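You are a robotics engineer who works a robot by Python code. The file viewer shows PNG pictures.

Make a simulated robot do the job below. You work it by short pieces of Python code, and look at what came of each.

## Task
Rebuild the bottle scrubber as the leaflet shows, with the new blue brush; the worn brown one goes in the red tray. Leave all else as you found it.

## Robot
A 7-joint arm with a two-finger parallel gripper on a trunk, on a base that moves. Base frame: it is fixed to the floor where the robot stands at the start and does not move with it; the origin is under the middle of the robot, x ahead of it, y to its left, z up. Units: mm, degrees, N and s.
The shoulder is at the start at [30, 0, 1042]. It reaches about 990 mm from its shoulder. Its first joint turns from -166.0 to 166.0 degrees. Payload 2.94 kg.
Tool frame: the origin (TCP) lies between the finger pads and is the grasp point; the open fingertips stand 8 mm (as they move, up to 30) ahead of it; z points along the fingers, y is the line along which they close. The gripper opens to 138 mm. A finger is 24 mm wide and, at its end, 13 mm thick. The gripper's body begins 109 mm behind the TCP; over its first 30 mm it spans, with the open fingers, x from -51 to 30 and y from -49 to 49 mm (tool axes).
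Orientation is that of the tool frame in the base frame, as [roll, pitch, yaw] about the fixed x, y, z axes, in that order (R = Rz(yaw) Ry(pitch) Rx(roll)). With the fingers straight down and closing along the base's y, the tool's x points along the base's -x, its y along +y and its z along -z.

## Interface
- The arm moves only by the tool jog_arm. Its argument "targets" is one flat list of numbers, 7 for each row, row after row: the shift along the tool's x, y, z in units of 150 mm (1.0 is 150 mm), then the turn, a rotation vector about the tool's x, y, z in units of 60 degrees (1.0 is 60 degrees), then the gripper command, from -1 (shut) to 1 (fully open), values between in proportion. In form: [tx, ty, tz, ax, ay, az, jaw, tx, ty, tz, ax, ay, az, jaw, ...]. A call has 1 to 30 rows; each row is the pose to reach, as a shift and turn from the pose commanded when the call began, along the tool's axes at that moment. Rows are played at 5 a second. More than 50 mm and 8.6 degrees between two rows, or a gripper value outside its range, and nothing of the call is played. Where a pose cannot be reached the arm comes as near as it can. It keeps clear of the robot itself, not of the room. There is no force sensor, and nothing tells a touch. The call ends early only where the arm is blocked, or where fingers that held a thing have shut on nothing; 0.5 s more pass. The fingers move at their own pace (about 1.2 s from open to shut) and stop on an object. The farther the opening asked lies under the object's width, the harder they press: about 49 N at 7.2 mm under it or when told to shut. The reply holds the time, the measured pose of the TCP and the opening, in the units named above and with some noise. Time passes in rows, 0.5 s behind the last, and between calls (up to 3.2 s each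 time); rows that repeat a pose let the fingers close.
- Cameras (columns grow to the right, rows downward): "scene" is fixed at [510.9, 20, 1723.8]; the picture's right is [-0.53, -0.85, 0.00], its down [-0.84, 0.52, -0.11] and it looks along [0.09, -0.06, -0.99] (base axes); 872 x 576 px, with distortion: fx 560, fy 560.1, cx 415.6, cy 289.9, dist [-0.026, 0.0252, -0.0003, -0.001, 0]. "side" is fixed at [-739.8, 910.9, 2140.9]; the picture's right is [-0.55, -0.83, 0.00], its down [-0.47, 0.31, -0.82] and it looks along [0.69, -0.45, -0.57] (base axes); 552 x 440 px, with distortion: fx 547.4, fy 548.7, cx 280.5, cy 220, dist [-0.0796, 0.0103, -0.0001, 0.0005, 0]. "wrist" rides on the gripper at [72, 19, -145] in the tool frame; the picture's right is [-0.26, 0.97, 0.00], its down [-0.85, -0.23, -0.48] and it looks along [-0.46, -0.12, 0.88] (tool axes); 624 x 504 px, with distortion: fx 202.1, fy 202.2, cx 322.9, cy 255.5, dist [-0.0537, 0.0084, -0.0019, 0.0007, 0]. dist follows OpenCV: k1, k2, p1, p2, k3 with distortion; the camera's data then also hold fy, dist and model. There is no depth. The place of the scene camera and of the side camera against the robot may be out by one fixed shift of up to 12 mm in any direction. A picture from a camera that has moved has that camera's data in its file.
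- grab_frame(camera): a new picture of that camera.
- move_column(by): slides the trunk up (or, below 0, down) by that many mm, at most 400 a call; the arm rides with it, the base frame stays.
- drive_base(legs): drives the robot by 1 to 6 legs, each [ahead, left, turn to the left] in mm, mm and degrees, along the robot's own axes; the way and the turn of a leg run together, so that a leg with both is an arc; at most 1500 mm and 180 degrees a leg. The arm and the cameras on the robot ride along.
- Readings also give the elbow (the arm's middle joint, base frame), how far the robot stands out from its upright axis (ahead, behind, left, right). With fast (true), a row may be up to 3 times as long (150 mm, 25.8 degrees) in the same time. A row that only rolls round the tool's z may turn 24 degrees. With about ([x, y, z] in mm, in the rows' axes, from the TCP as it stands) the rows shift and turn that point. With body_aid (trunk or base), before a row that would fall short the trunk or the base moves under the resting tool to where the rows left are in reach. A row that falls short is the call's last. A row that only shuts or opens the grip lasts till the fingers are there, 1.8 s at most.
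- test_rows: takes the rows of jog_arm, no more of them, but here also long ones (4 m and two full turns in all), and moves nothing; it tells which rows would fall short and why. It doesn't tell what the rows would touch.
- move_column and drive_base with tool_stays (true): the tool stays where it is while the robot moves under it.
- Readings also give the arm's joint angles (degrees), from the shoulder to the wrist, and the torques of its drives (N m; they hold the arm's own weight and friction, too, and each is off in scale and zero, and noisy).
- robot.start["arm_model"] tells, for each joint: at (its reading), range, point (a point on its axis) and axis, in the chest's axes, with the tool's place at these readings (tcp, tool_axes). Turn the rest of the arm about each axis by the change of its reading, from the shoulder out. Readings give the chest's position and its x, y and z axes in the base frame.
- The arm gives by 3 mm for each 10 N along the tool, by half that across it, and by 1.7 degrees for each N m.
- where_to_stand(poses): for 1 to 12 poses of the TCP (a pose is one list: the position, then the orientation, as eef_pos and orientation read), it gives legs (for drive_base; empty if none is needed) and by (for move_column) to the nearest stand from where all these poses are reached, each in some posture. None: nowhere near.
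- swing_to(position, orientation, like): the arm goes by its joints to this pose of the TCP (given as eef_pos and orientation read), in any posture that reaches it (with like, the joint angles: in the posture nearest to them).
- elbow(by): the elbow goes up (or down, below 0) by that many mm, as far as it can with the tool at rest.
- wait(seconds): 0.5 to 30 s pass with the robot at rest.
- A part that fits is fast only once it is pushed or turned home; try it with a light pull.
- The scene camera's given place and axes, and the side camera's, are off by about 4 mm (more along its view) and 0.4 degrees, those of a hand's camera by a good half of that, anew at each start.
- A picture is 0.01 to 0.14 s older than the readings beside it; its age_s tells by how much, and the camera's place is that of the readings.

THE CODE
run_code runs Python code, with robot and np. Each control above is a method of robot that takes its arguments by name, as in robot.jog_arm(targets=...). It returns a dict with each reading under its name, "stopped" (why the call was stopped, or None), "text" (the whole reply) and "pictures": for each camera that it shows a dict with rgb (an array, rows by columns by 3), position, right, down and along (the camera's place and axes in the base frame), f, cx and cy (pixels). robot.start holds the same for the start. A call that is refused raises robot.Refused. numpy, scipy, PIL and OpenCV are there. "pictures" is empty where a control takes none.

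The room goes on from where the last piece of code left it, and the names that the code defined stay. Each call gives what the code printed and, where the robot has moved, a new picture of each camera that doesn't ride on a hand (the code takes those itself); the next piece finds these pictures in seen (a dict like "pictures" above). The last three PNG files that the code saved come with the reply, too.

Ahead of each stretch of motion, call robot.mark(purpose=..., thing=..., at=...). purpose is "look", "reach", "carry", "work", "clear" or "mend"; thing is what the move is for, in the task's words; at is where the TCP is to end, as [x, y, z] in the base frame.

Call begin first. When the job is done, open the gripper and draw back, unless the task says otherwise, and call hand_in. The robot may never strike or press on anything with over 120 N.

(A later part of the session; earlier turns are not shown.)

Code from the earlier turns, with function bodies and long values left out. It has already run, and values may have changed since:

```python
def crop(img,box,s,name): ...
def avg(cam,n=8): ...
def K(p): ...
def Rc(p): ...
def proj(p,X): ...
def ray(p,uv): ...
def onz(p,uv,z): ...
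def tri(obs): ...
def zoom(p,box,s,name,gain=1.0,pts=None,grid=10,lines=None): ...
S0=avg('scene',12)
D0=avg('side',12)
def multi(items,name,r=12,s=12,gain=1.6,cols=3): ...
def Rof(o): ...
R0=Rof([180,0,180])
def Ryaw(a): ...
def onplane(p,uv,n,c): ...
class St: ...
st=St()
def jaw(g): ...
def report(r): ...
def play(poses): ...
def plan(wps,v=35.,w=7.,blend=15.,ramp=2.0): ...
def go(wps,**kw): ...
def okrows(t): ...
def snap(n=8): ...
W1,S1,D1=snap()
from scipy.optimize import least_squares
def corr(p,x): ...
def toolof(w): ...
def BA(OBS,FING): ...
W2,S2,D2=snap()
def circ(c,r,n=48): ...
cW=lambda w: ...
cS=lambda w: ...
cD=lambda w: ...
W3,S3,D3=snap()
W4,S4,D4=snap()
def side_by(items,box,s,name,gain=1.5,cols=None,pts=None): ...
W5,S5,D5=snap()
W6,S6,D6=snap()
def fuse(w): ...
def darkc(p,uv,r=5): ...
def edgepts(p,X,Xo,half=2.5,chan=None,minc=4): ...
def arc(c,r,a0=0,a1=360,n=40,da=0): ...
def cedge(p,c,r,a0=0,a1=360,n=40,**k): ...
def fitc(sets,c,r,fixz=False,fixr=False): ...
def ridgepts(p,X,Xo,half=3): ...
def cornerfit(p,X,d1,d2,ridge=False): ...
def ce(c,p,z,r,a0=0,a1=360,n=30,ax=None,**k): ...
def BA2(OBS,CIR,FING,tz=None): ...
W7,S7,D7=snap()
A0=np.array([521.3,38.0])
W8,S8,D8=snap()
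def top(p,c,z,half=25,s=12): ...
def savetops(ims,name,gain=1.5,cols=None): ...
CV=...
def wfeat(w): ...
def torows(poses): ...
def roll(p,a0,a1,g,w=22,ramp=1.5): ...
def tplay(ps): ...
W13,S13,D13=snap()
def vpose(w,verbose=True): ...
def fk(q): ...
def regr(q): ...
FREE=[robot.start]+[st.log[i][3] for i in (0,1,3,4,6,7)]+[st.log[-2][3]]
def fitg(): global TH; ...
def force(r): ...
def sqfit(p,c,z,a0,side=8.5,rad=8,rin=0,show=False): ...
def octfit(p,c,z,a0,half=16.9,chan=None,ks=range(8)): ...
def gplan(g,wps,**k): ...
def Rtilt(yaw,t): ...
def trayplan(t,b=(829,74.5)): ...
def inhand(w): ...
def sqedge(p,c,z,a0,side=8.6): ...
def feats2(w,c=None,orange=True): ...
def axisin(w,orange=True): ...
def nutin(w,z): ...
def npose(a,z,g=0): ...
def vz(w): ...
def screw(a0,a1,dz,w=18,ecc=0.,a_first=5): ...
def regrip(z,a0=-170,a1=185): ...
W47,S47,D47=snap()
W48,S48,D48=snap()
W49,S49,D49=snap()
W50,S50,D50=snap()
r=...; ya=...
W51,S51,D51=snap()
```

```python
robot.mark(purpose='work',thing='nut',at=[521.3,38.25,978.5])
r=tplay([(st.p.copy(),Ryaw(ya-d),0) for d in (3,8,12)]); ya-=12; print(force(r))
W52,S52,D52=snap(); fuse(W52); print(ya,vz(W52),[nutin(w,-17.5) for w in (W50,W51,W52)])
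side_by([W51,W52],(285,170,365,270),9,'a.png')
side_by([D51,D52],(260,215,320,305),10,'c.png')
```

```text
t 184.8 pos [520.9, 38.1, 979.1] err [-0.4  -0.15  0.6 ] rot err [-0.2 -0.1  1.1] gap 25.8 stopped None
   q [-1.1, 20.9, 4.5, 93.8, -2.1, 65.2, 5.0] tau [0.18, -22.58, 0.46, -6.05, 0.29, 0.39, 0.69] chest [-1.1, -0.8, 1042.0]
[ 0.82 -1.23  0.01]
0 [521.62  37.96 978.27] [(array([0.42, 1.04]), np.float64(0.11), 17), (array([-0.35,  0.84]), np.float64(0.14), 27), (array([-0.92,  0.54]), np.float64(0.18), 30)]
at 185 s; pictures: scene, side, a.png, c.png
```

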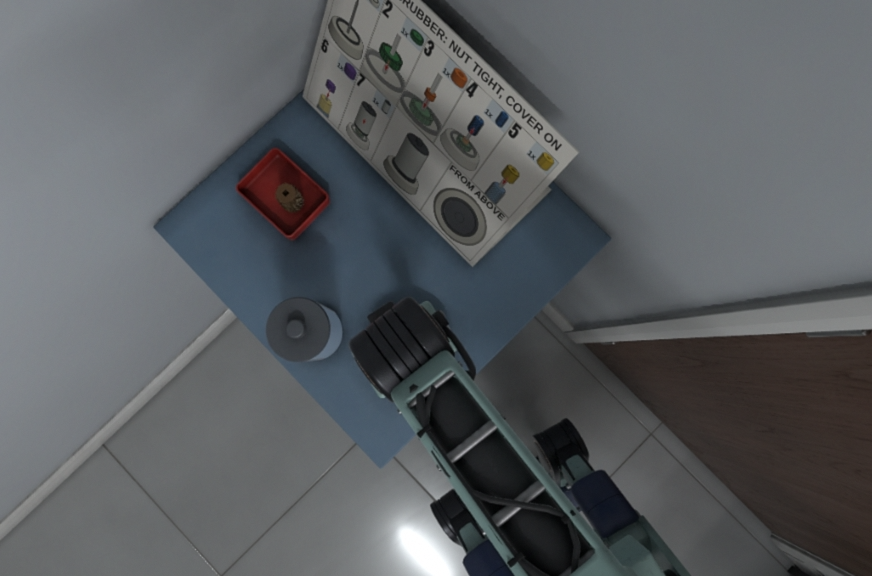

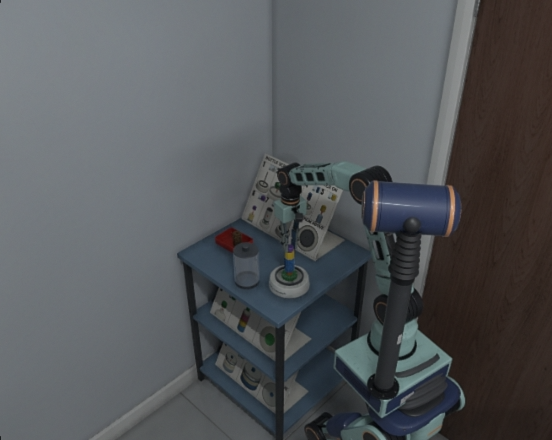

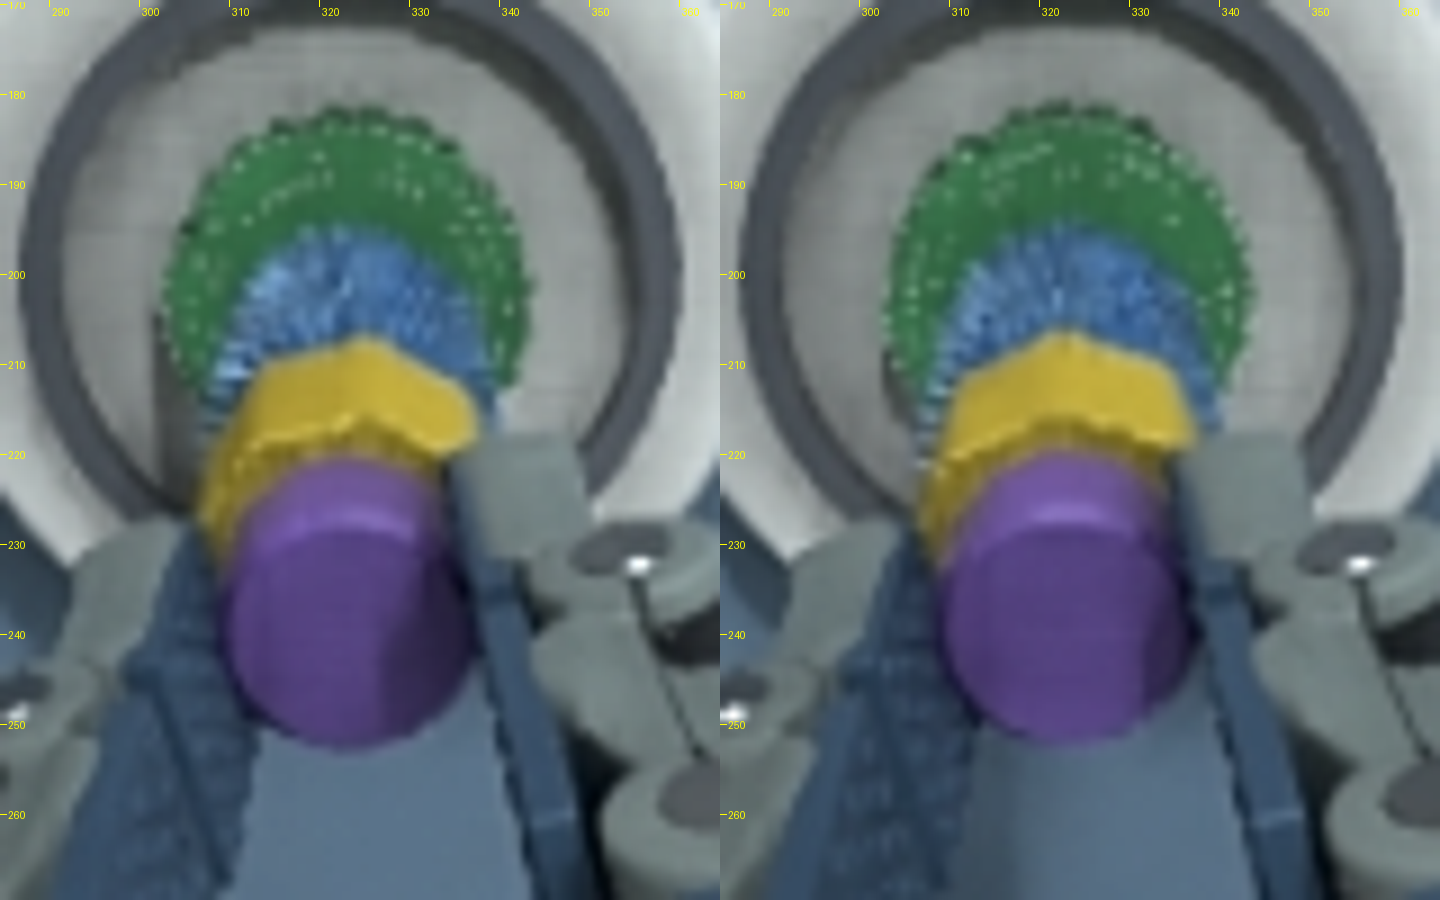

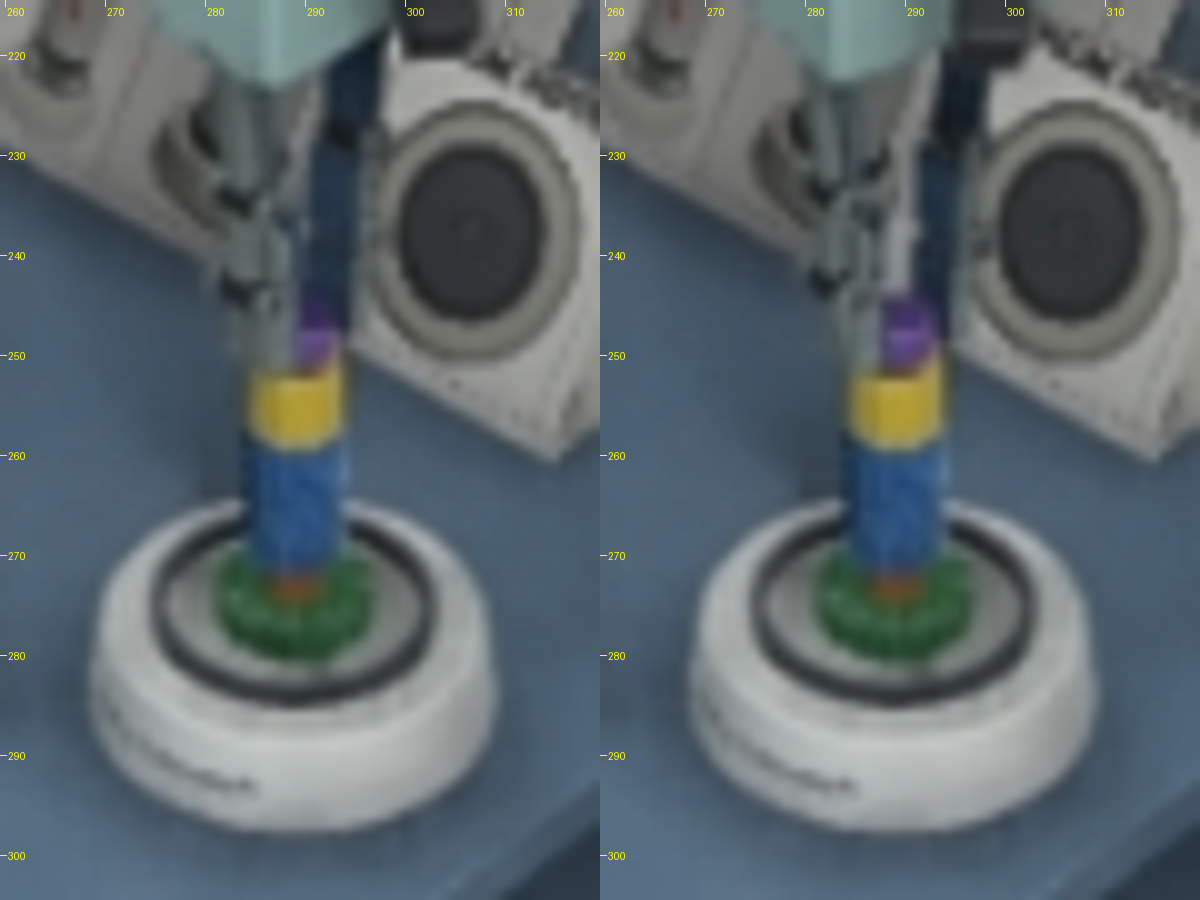

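```python
robot.mark(purpose='work',thing='nut',at=[521.3,38.25,982.5])
r=tplay([(st.p+[0,0,2],Ryaw(.5),0),(st.p+[0,0,4],Ryaw(1),0)]); F=force(r); print(F)
assert F[2]<-5
robot.mark(purpose='clear',thing='nut',at=[521.3,38.25,1012])
r=tplay(gplan(48,[((521.3,38.25,1012),R0,48)],v=18,ramp=1))
W53,S53,D53=snap(16); fuse(W53); FREE.append(st.log[-1][3])
print('cover',fitc([(cS(S53),cedge(cS(S53),CV,45.7,half=3))],CV,45.7,fixz=True),fitc([(cS(S7),cedge(cS(S7),CV,45.7,half=3))],CV,45.7,fixz=True))
robot.mark(purpose='reach',thing='cover',at=[628,156,964])
r=tplay(plan([((570,92,1022),R0,48),((628,156,1015),R0,48),((628,156,988),R0,48)],v=[30,30,14],blend=22,ramp=1.5))
W54,S54,D54=snap(16); fuse(W54); FREE.append(st.log[-1][3]); fitg()
def lidin(w,z):
    q=inhand(w); c=np.array([0,0,z])
    for it in range(2):
        e=np.concatenate([cedge(q,c,45.5,115,215,40,half=3)]); x,m=fitc([(q,e)],c,45.5,fixz=True,fixr=True); c=x[:3]
    return c[:2],round(m,2),len(e)
print(lidin(W2,-41-21.5),lidin(W3,-41),lidin(W4,-41),lidin(W6,-41),lidin(W54,-41-24))
side_by([W2,W54],(260,130,390,290),5.5,'a.png')
side_by([D5,D54],(270,230,310,290),15,'b.png')
```

```text
t 185.5 pos [520.9, 38.1, 979.1] err [-0.4  -0.15 -3.4 ] rot err [-0.3  -0.01  0.3 ] gap 25.8 stopped None
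   q [-1.0, 20.9, 4.6, 93.8, -2.1, 65.4, 4.9] tau [-0.23, -29.47, 0.63, -9.89, -0.18, 0.24, 0.17] chest [1.1, 0.6, 1042.6]
[  0.3   -0.27 -12.32]
t 187.1 pos [521.7, 39.0, 1013.1] err [0.4  0.75 1.1 ] rot err [-0.3 -0.1  0.2] gap 47.6 stopped None
   q [-1.1, 19.4, 4.4, 90.4, -1.8, 70.2, 5.7] tau [0.14, -21.42, 0.69, -6.76, -0.22, 0.27, 0.0] chest [0.4, -0.0, 1042.0]
cover (array([626.35, 155.04, 928.08,  45.46]), np.float64(0.09921906005810754)) (array([626.35, 155.03, 928.08,  45.45]), np.float64(0.1020294601807592))
t 189.2 pos [627.9, 154.5, 986.8] err [-0.1 -1.5 -1.2] rot err [0.1 0.  0.1] gap 47.6 stopped None
   q [-10.4, 42.2, 8.1, 58.0, -5.5, 80.1, 17.3] tau [0.35, -31.48, 1.11, -7.02, -0.2, 0.19, 0.09] chest [0.5, -0.0, 1041.8]
(array([0.15, 0.21]), np.float64(0.13), 39) (array([-1.03,  0.36]), np.float64(0.12), 40) (array([-1.02,  0.33]), np.float64(0.13), 40) (array([-1.02,  0.35]), np.float64(0.09), 39) (array([-0.59,  1.68]), np.float64(0.11), 39)
at 189 s; pictures: scene, side, a.png, b.png
```

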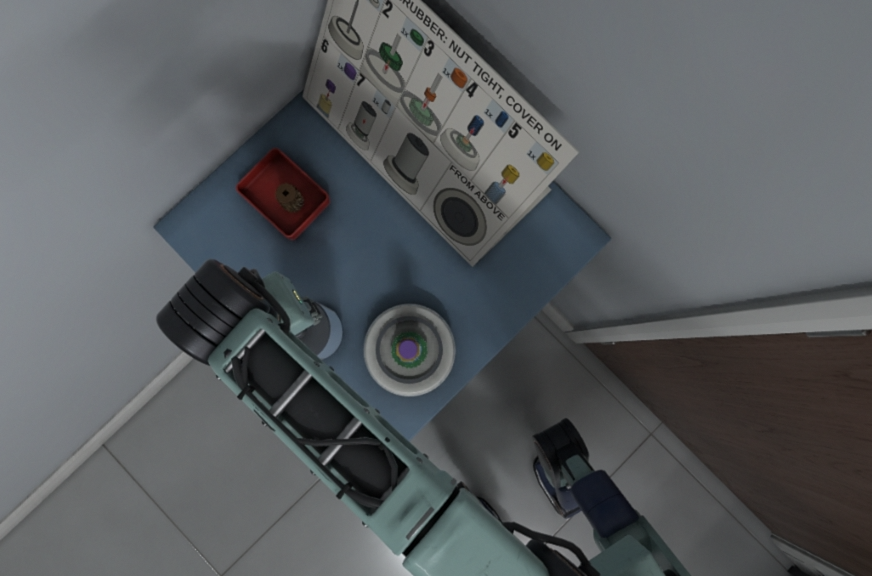

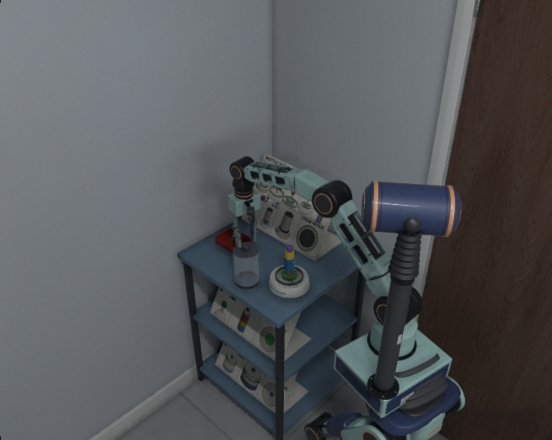

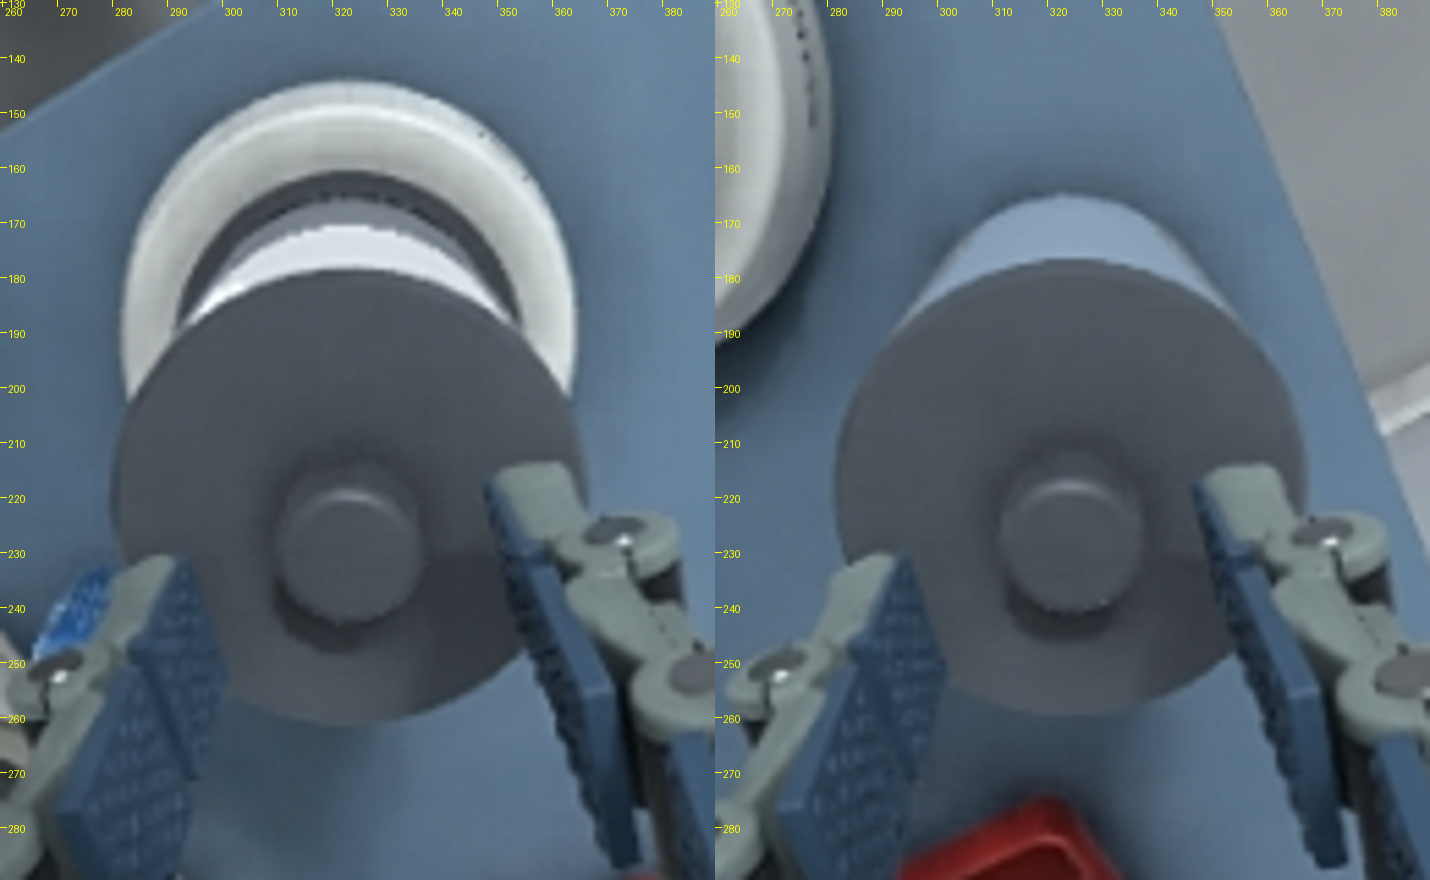

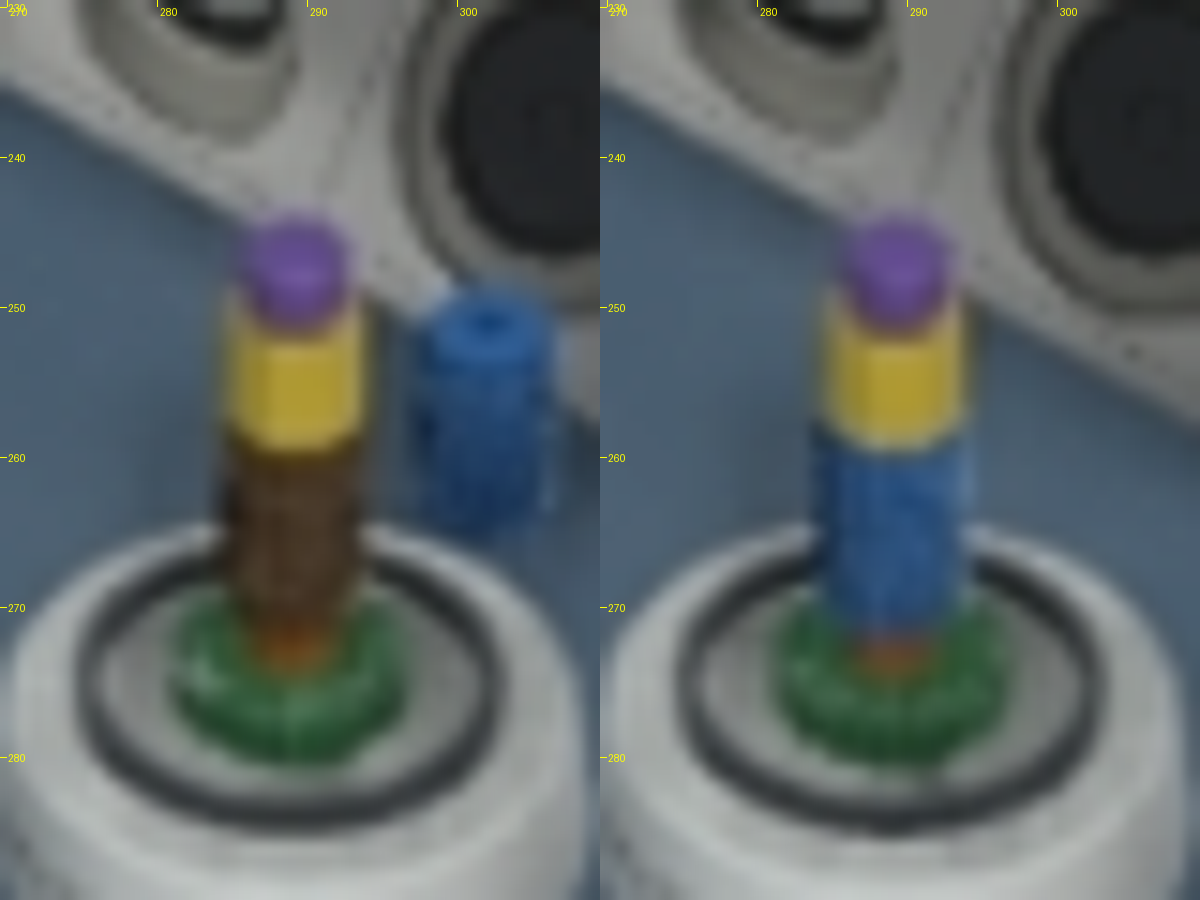

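```python
robot.mark(purpose='reach',thing='cover',at=[628,157.2,964])
ps=plan([((628,157.2,964),None,40)],v=12,ramp=1.5); ps.append((ps[-1][0],ps[-1][1],0))
r=tplay(ps); print(force(r))
W55,S55,D55=snap(); fuse(W55); h=lidin(W55,-41); print(h)
assert 24<r['finger_gap']<27 and np.linalg.norm(h[0])<3
PC=np.array([521.8,38.6])-(h[0]-np.array([-1.02,.35]))
robot.mark(purpose='carry',thing='cover',at=[*PC.tolist(),1008])
r=tplay(plan([((628,157,1105),None,0),((574,98,1172),None,0),((*PC,1185),None,0),((*PC,1060),None,0),((*PC,1025),None,0)],v=[30,30,28,24,12],blend=20,ramp=1.5)); print(force(r))
W56,S56,D56=snap(16); fuse(W56)
def rimin(w,z=-185):
    q=inhand(w); e=cedge(q,(-1,0,z),45.5,130,200,30,half=2.5); return fitc([(q,e)],(-1,0,z),45.5,fixz=True,fixr=True)[0][:2],len(e)
print(lidin(W56,-41),[rimin(w) for w in (W5,W6,W55)])
for w in (W2,W3,W4,W56): print(w['tool'][0],axisin(w,False))
side_by([W4,W56],(260,130,390,290),5.5,'a.png')
side_by([D4,D56],(260,205,320,305),10,'b.png')
```

```text
t 191.0 pos [626.7, 157.7, 964.9] err [-1.3  0.5  0.9] rot err [0.1 0.  0.1] gap 25.2 stopped None
   q [-10.5, 42.7, 8.0, 60.8, -5.6, 76.7, 17.6] tau [-0.04, -30.54, 1.22, -7.38, -0.17, 0.22, -0.01] chest [0.5, -0.0, 1041.8]
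[ 0.06 -0.19 -0.39]
(array([-0.18,  0.3 ]), np.float64(0.08), 38)
t 195.7 pos [521.7, 37.8, 1025.0] err [ 0.74 -0.85  0.  ] rot err [0.1 0.  0.1] gap 25.2 stopped None
   q [0.4, 18.9, 6.3, 88.9, -2.1, 72.2, 6.0] tau [-0.04, -21.67, 0.88, -7.47, -0.22, 0.1, 0.03] chest [0.6, -0.0, 1041.8]
[-0.39 -0.21 -0.56]
(array([-0.21,  0.26]), np.float64(0.12), 40) [(array([-0.97, -0.43]), 30), (array([-1.2 , -0.21]), 30), (array([ 0.18, -0.24]), 30)]
[ 520.89   38.25 1030.67] {'ringo': array([ 0.62, -0.23]), 'base': array([-0.12, -0.13])}
[ 521.88   38.3  1008.69] {'ringo': array([-0.66,  0.01]), 'base': array([-1.55,  0.12])}
[ 522.31   38.1  1016.37] {'ringo': array([-0.37,  0.19]), 'base': array([-1.19,  0.4 ])}
[ 521.83   38.02 1025.41] {'ringo': array([-0.25,  0.48]), 'base': array([-1.14,  0.79])}
at 196 s; pictures: scene, side, a.png, b.png
```

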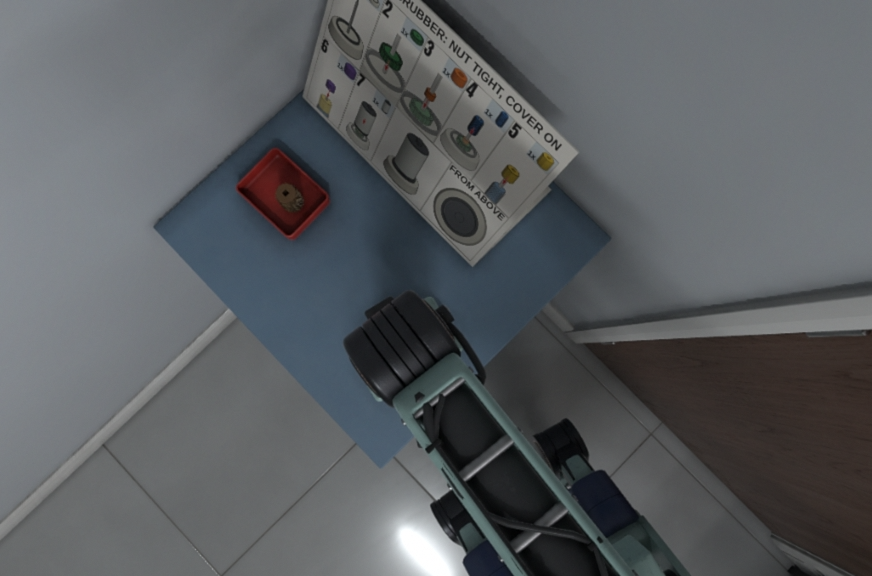

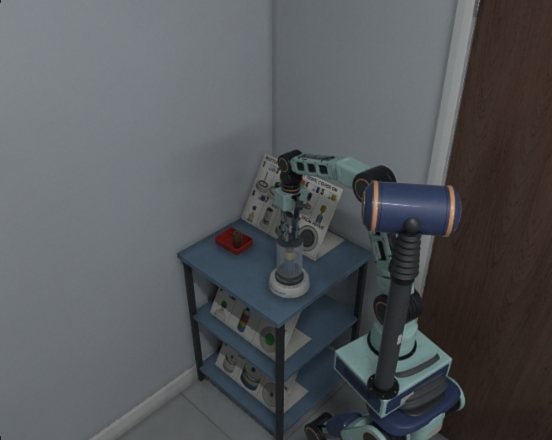

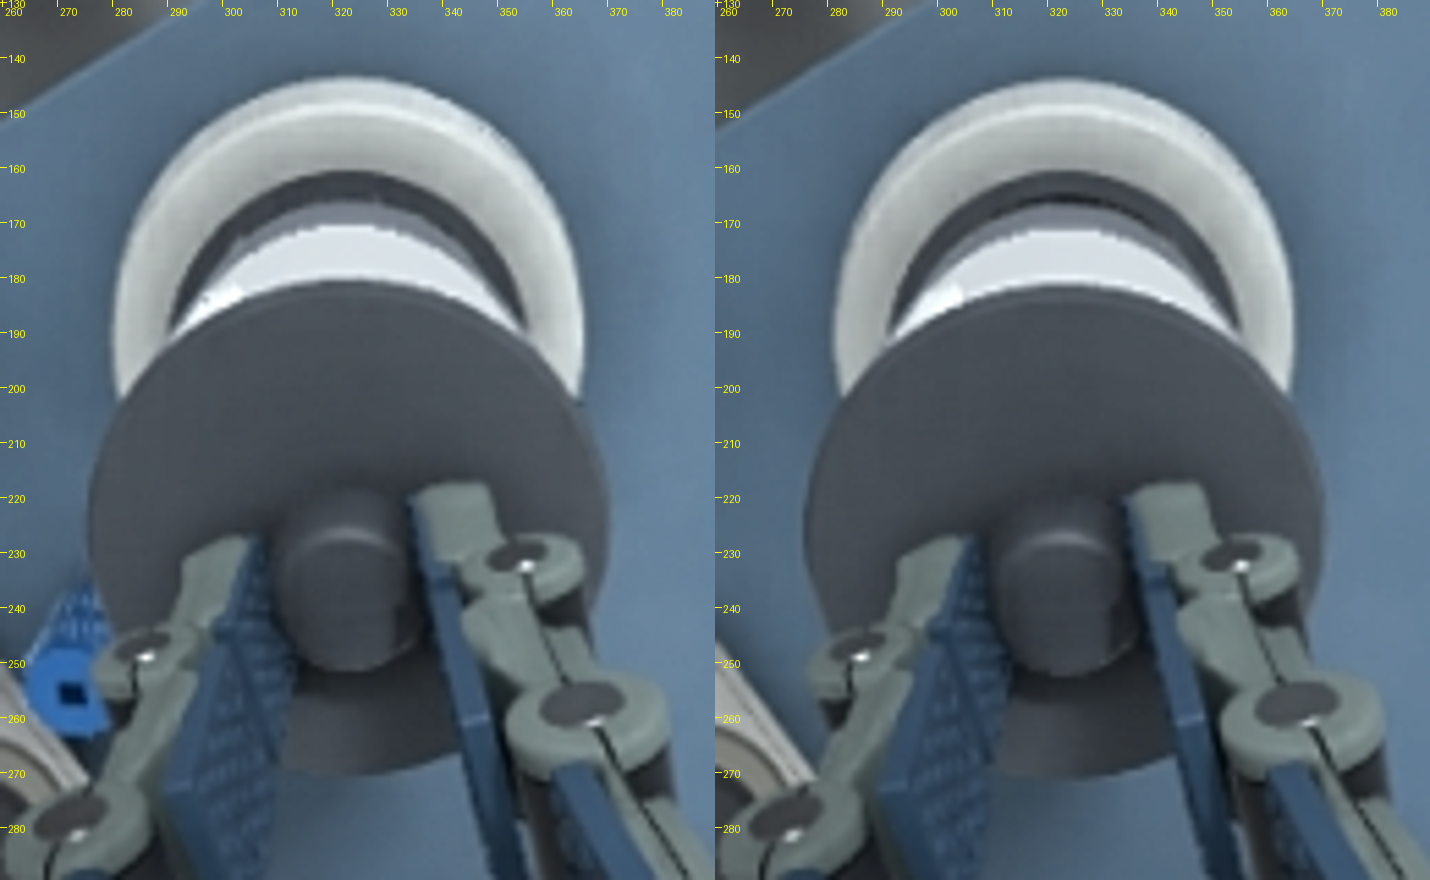

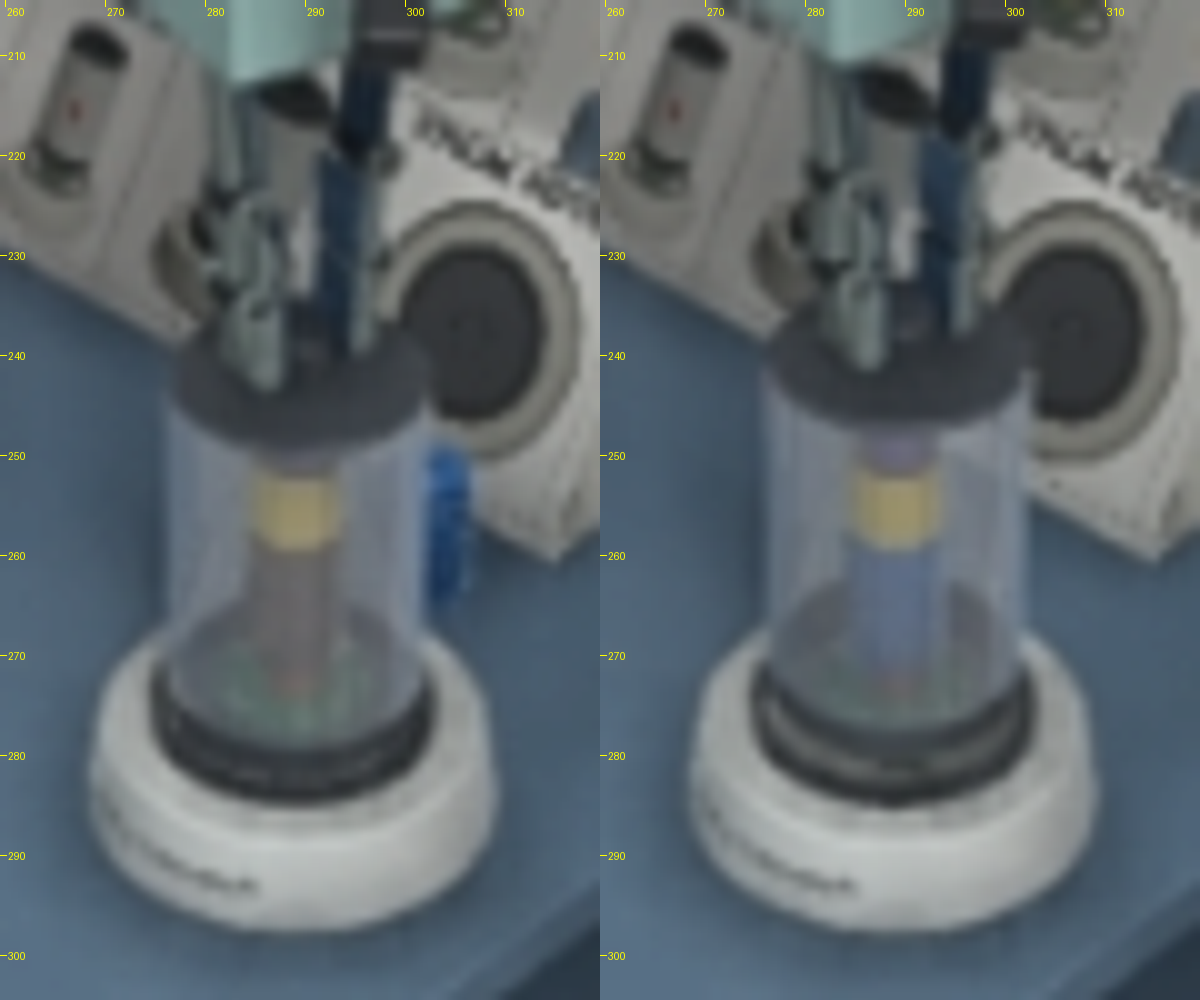

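```python
PC2=PC+[-1.0,.35]
robot.mark(purpose='carry',thing='cover',at=[*PC2.tolist(),1006])
r=tplay(plan([((*PC2,1021.5),None,0),((*PC2,1005.5),None,0)],v=3.5,blend=1,ramp=1)); print(force(r))
W57,S57,D57=snap(16); fuse(W57); print(W57['tool'][0],axisin(W57,False),lidin(W57,-41))
side_by([W3,W57],(260,130,390,290),5.5,'a.png')
side_by([D3,D57],(260,205,320,305),10,'b.png')
```

```text
t 197.2 pos [520.7, 39.4, 1009.7] err [0.74 0.4  4.2 ] rot err [ 0.1 -0.1  0.1] gap 25.2 stopped None
   q [0.3, 19.4, 6.2, 91.0, -2.2, 69.6, 6.2] tau [-1.12, -16.92, 1.27, -3.05, -0.04, 0.42, 0.1] chest [0.2, -0.1, 1041.9]
[ 0.81 -1.02 10.04]
[ 520.98   39.36 1009.34] {'ringo': array([ 0.9 , -0.32]), 'base': array([-0.01, -0.09])} (array([-0.23,  0.28]), np.float64(0.13), 40)
at 197 s; pictures: scene, side, a.png, b.png
```

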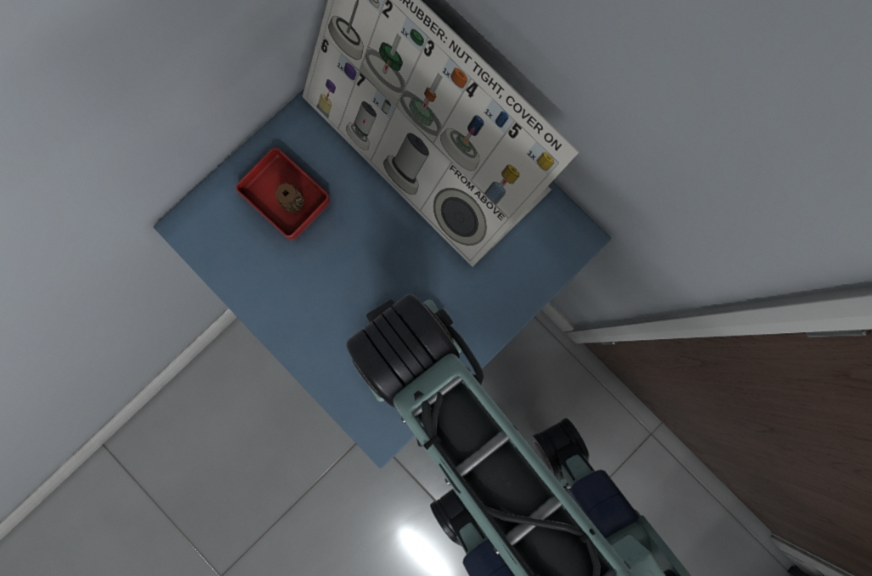

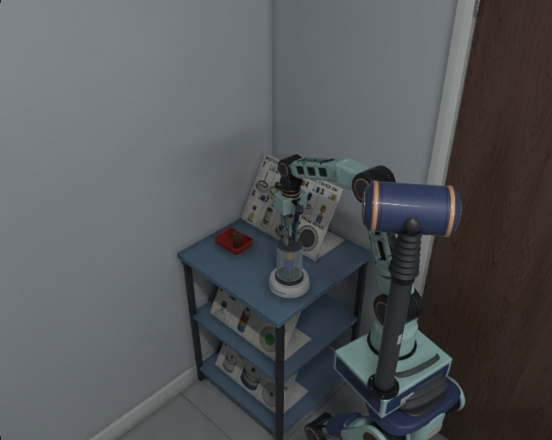

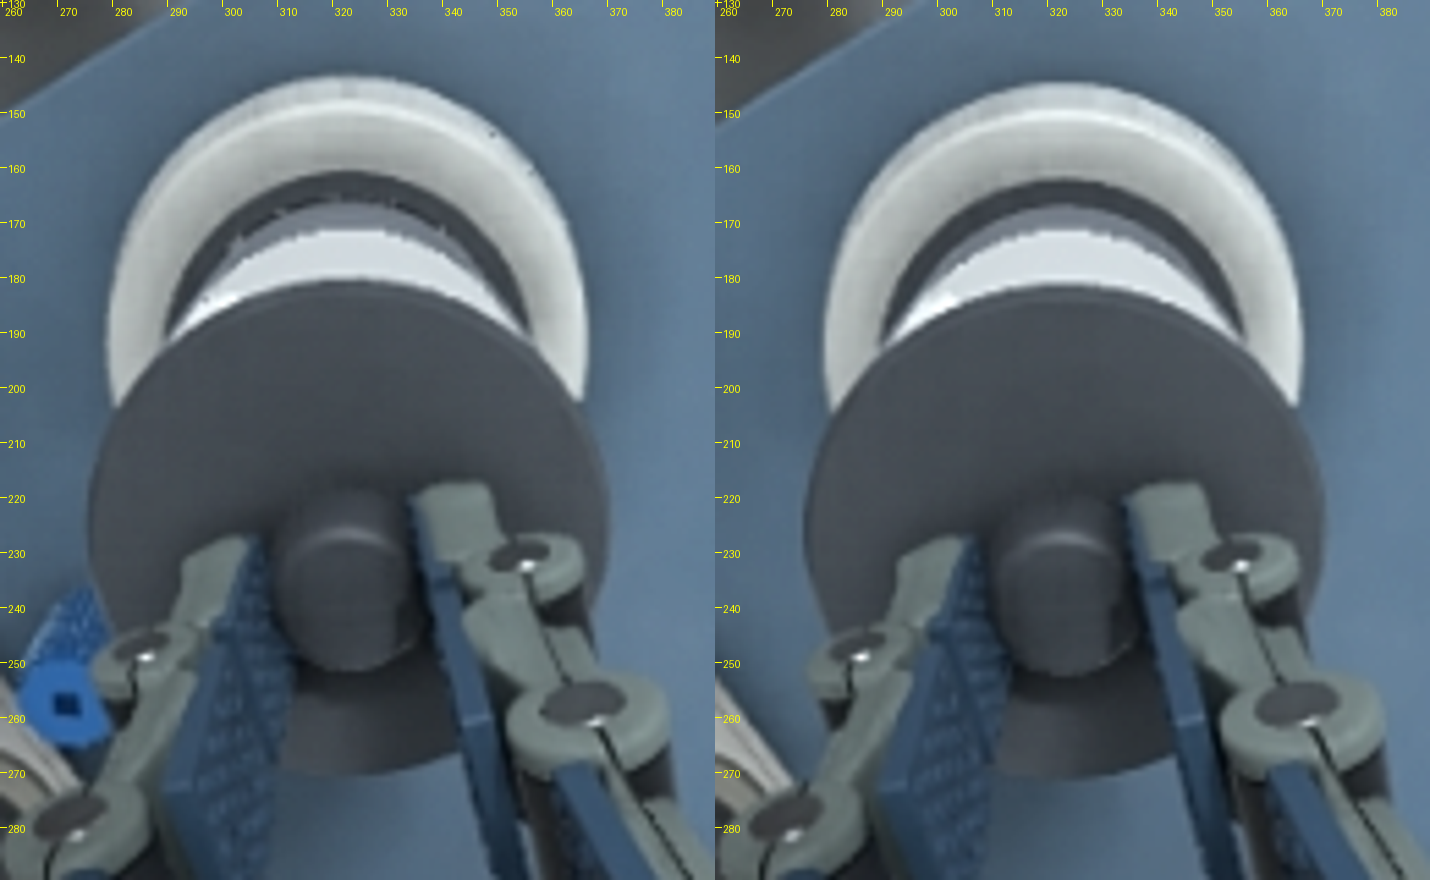

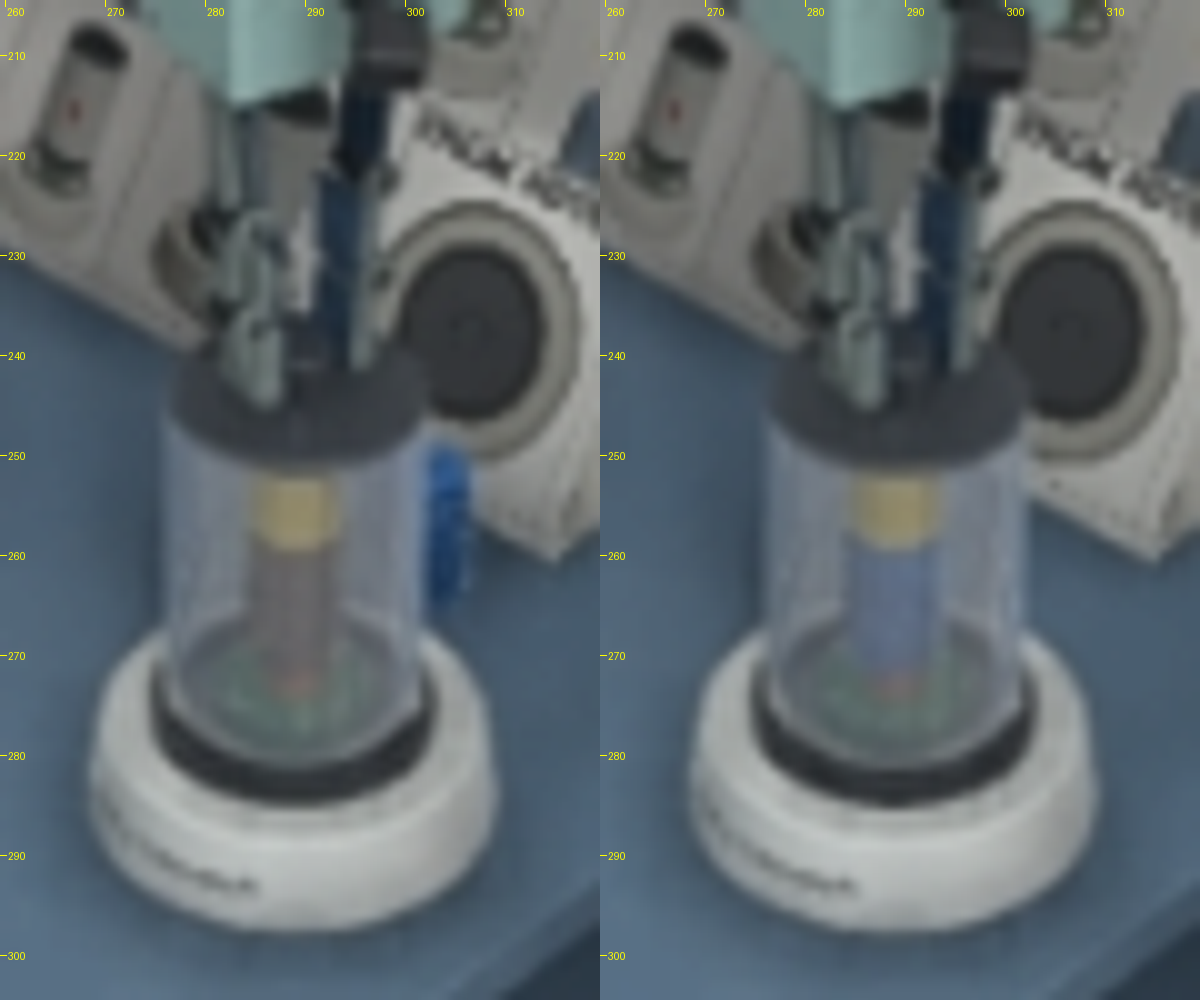

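```python
D57b=avg('side',30)
def lidz(d):
    c=cD(d); e=np.concatenate([cedge(c,(*A0,968),45.5,105,185,30,half=2)]); 
    f=lambda z:np.linalg.norm(onz(c,e,z[0])[:,:2]-A0,axis=1)-45.5
    return least_squares(f,[968.]).x[0].round(2)
print([lidz(d) for d in (D0,D1,D2,D3,D57,D57b)])
for d in (D3,D57b): print(d['rgbf'][248:255,280:284].mean((1,2)),d['rgbf'][248:255,295:299].mean((1,2)),d['rgbf'][277:287,287:291].mean((1,2)))
```

```text
[np.float64(971.91), np.float64(971.9), np.float64(972.17), np.float64(972.67), np.float64(972.34), np.float64(972.33)]
[40.6  48.65 63.7  77.43 81.65 81.75 81.38] [42.72 44.19 53.55 69.76 79.23 79.84 79.84] [ 68.64  64.04  62.17  64.85  56.58  39.34  36.39  35.5   62.06 110.01]
[40.35 47.11 60.27 74.22 81.41 82.48 81.79] [42.04 42.79 50.17 66.51 80.46 83.22 83.14] [ 67.75  63.54  61.27  62.86  60.78  36.76  37.26  34.28  52.16 110.67]
at 197 s; pictures: none, as the robot has not moved
```

```python
robot.mark(purpose='clear',thing='cover',at=[420,-130,1095])
r=tplay(gplan(50,[((*PC2,1075),None,75),((420,-130,1095),None,138)],v=[22,32],blend=25,ramp=1.5))
W58,S58,D58=snap(16); fuse(W58)
print(lidz(D58),[fitc([(cS(s_),cedge(cS(s_),(*A0,972),45.6))],(*A0,972),45.6,fixz=True)[0] for s_ in (S0,S58)])
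side_by([S0,S58],(200,110,520,420),2.4,'a.png')
side_by([D0,D58],(205,205,325,305),6.5,'b.png')
zoom(W58,(280,120,560,340),4,'c.png',1.4,grid=20)
```

```text
t 200.5 pos [421.4, -132.8, 1094.1] err [ 1.4 -2.8 -0.9] rot err [ 0.2 -0.1  0. ] gap 138.0 stopped None
   q [15.9, 4.4, -3.1, 96.4, 0.5, 79.1, -19.1] tau [-0.41, -16.31, 0.88, -7.05, -0.32, 0.2, 0.08] chest [0.6, -0.0, 1041.8]
971.75 [array([521.28,  37.89, 972.  ,  45.68]), array([520.42,  38.28, 972.  ,  45.72])]
at 201 s; pictures: scene, side, a.png, b.png, c.png
```

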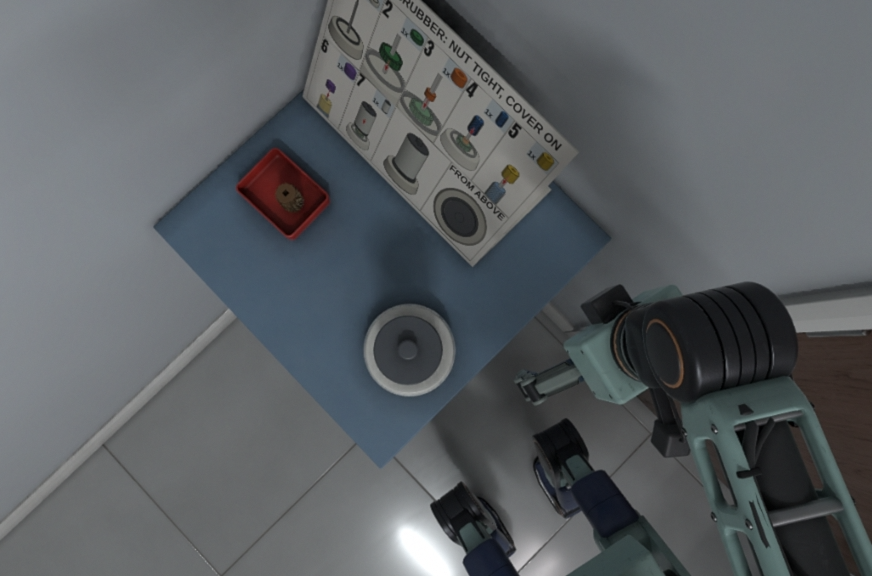

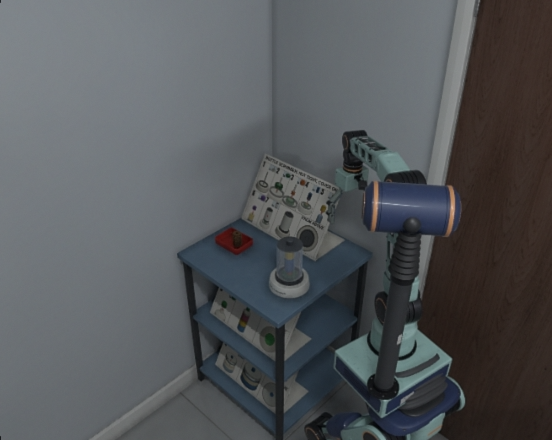

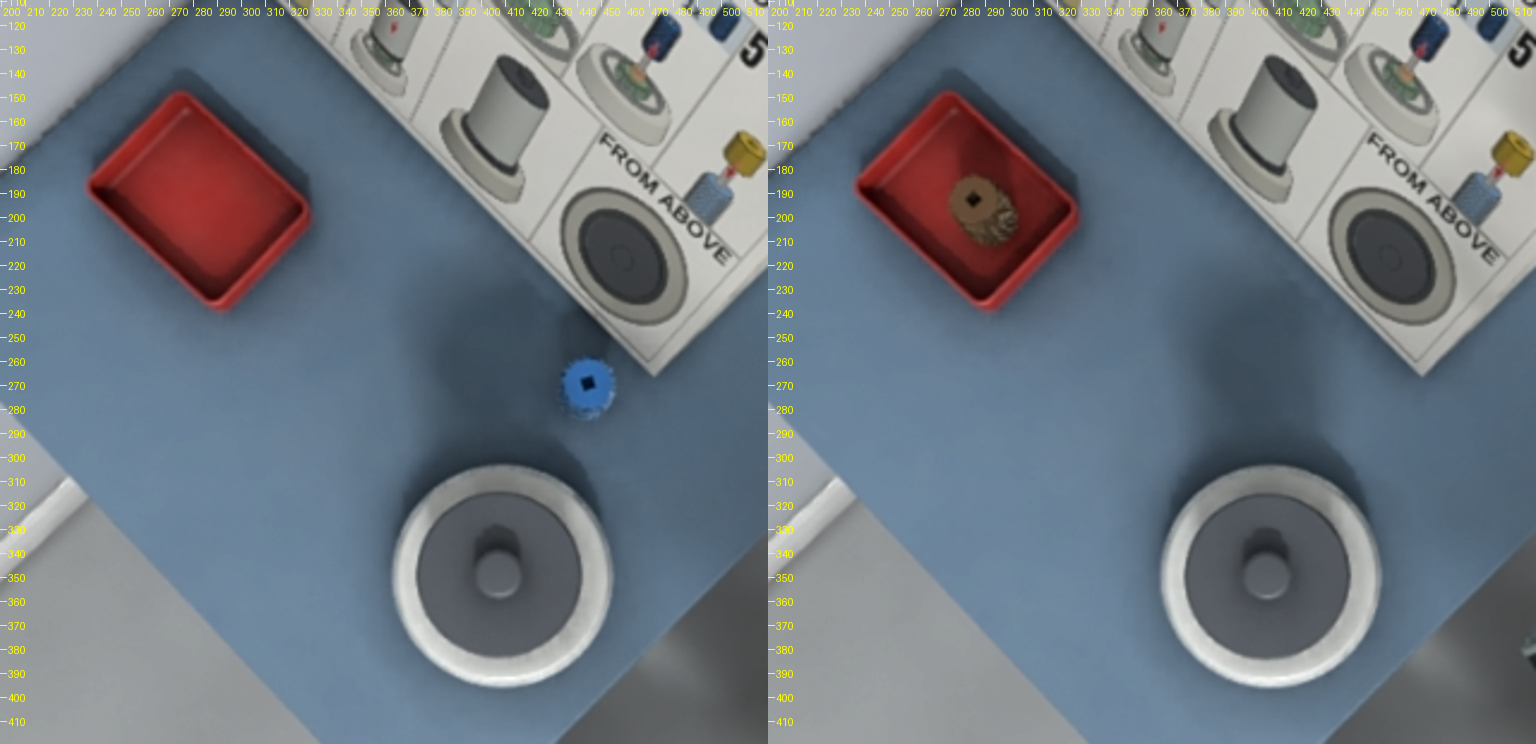

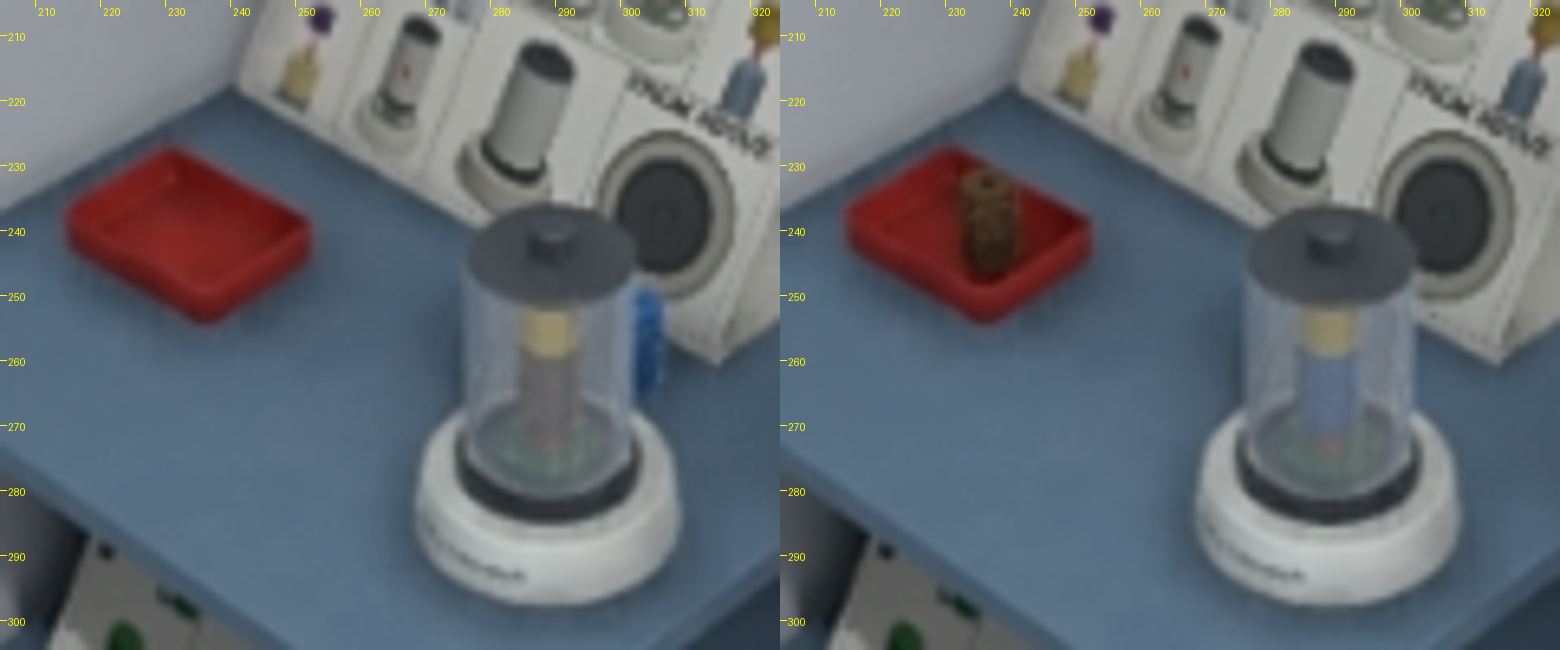

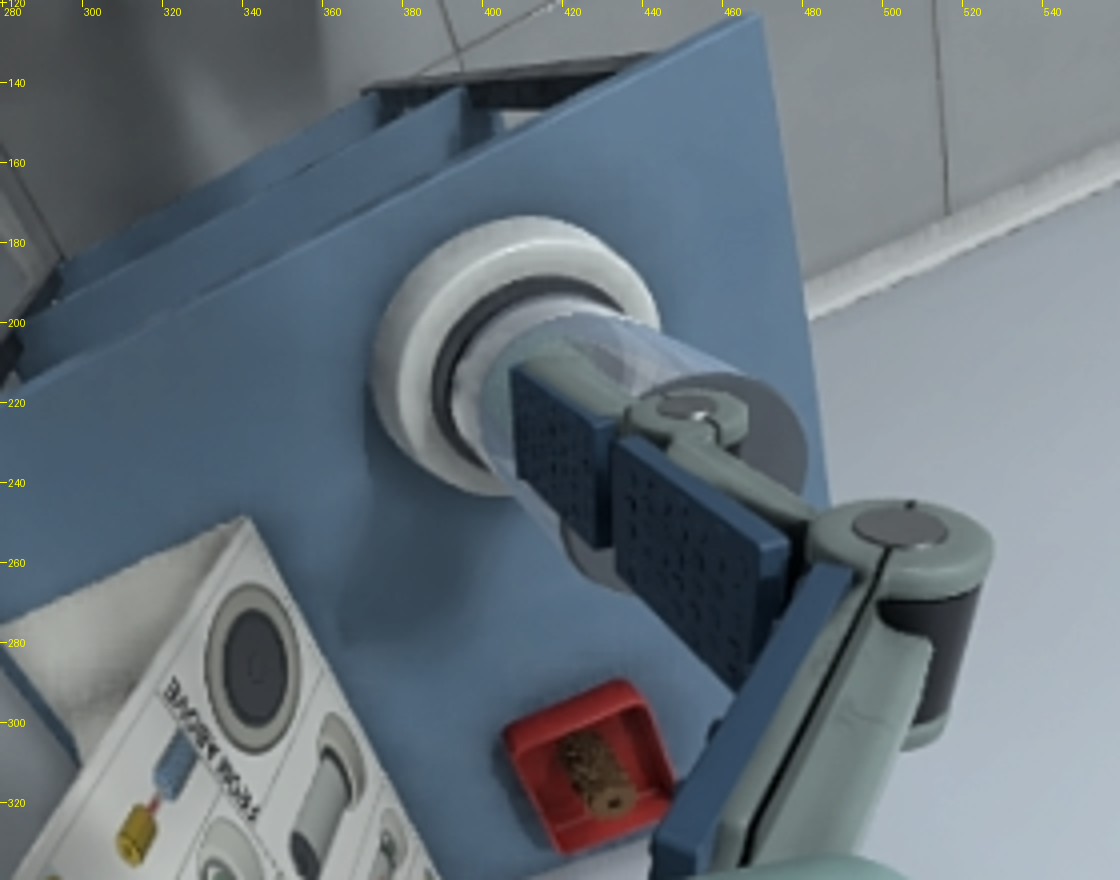

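Request:
hand_in()

```text
Handed in.
```

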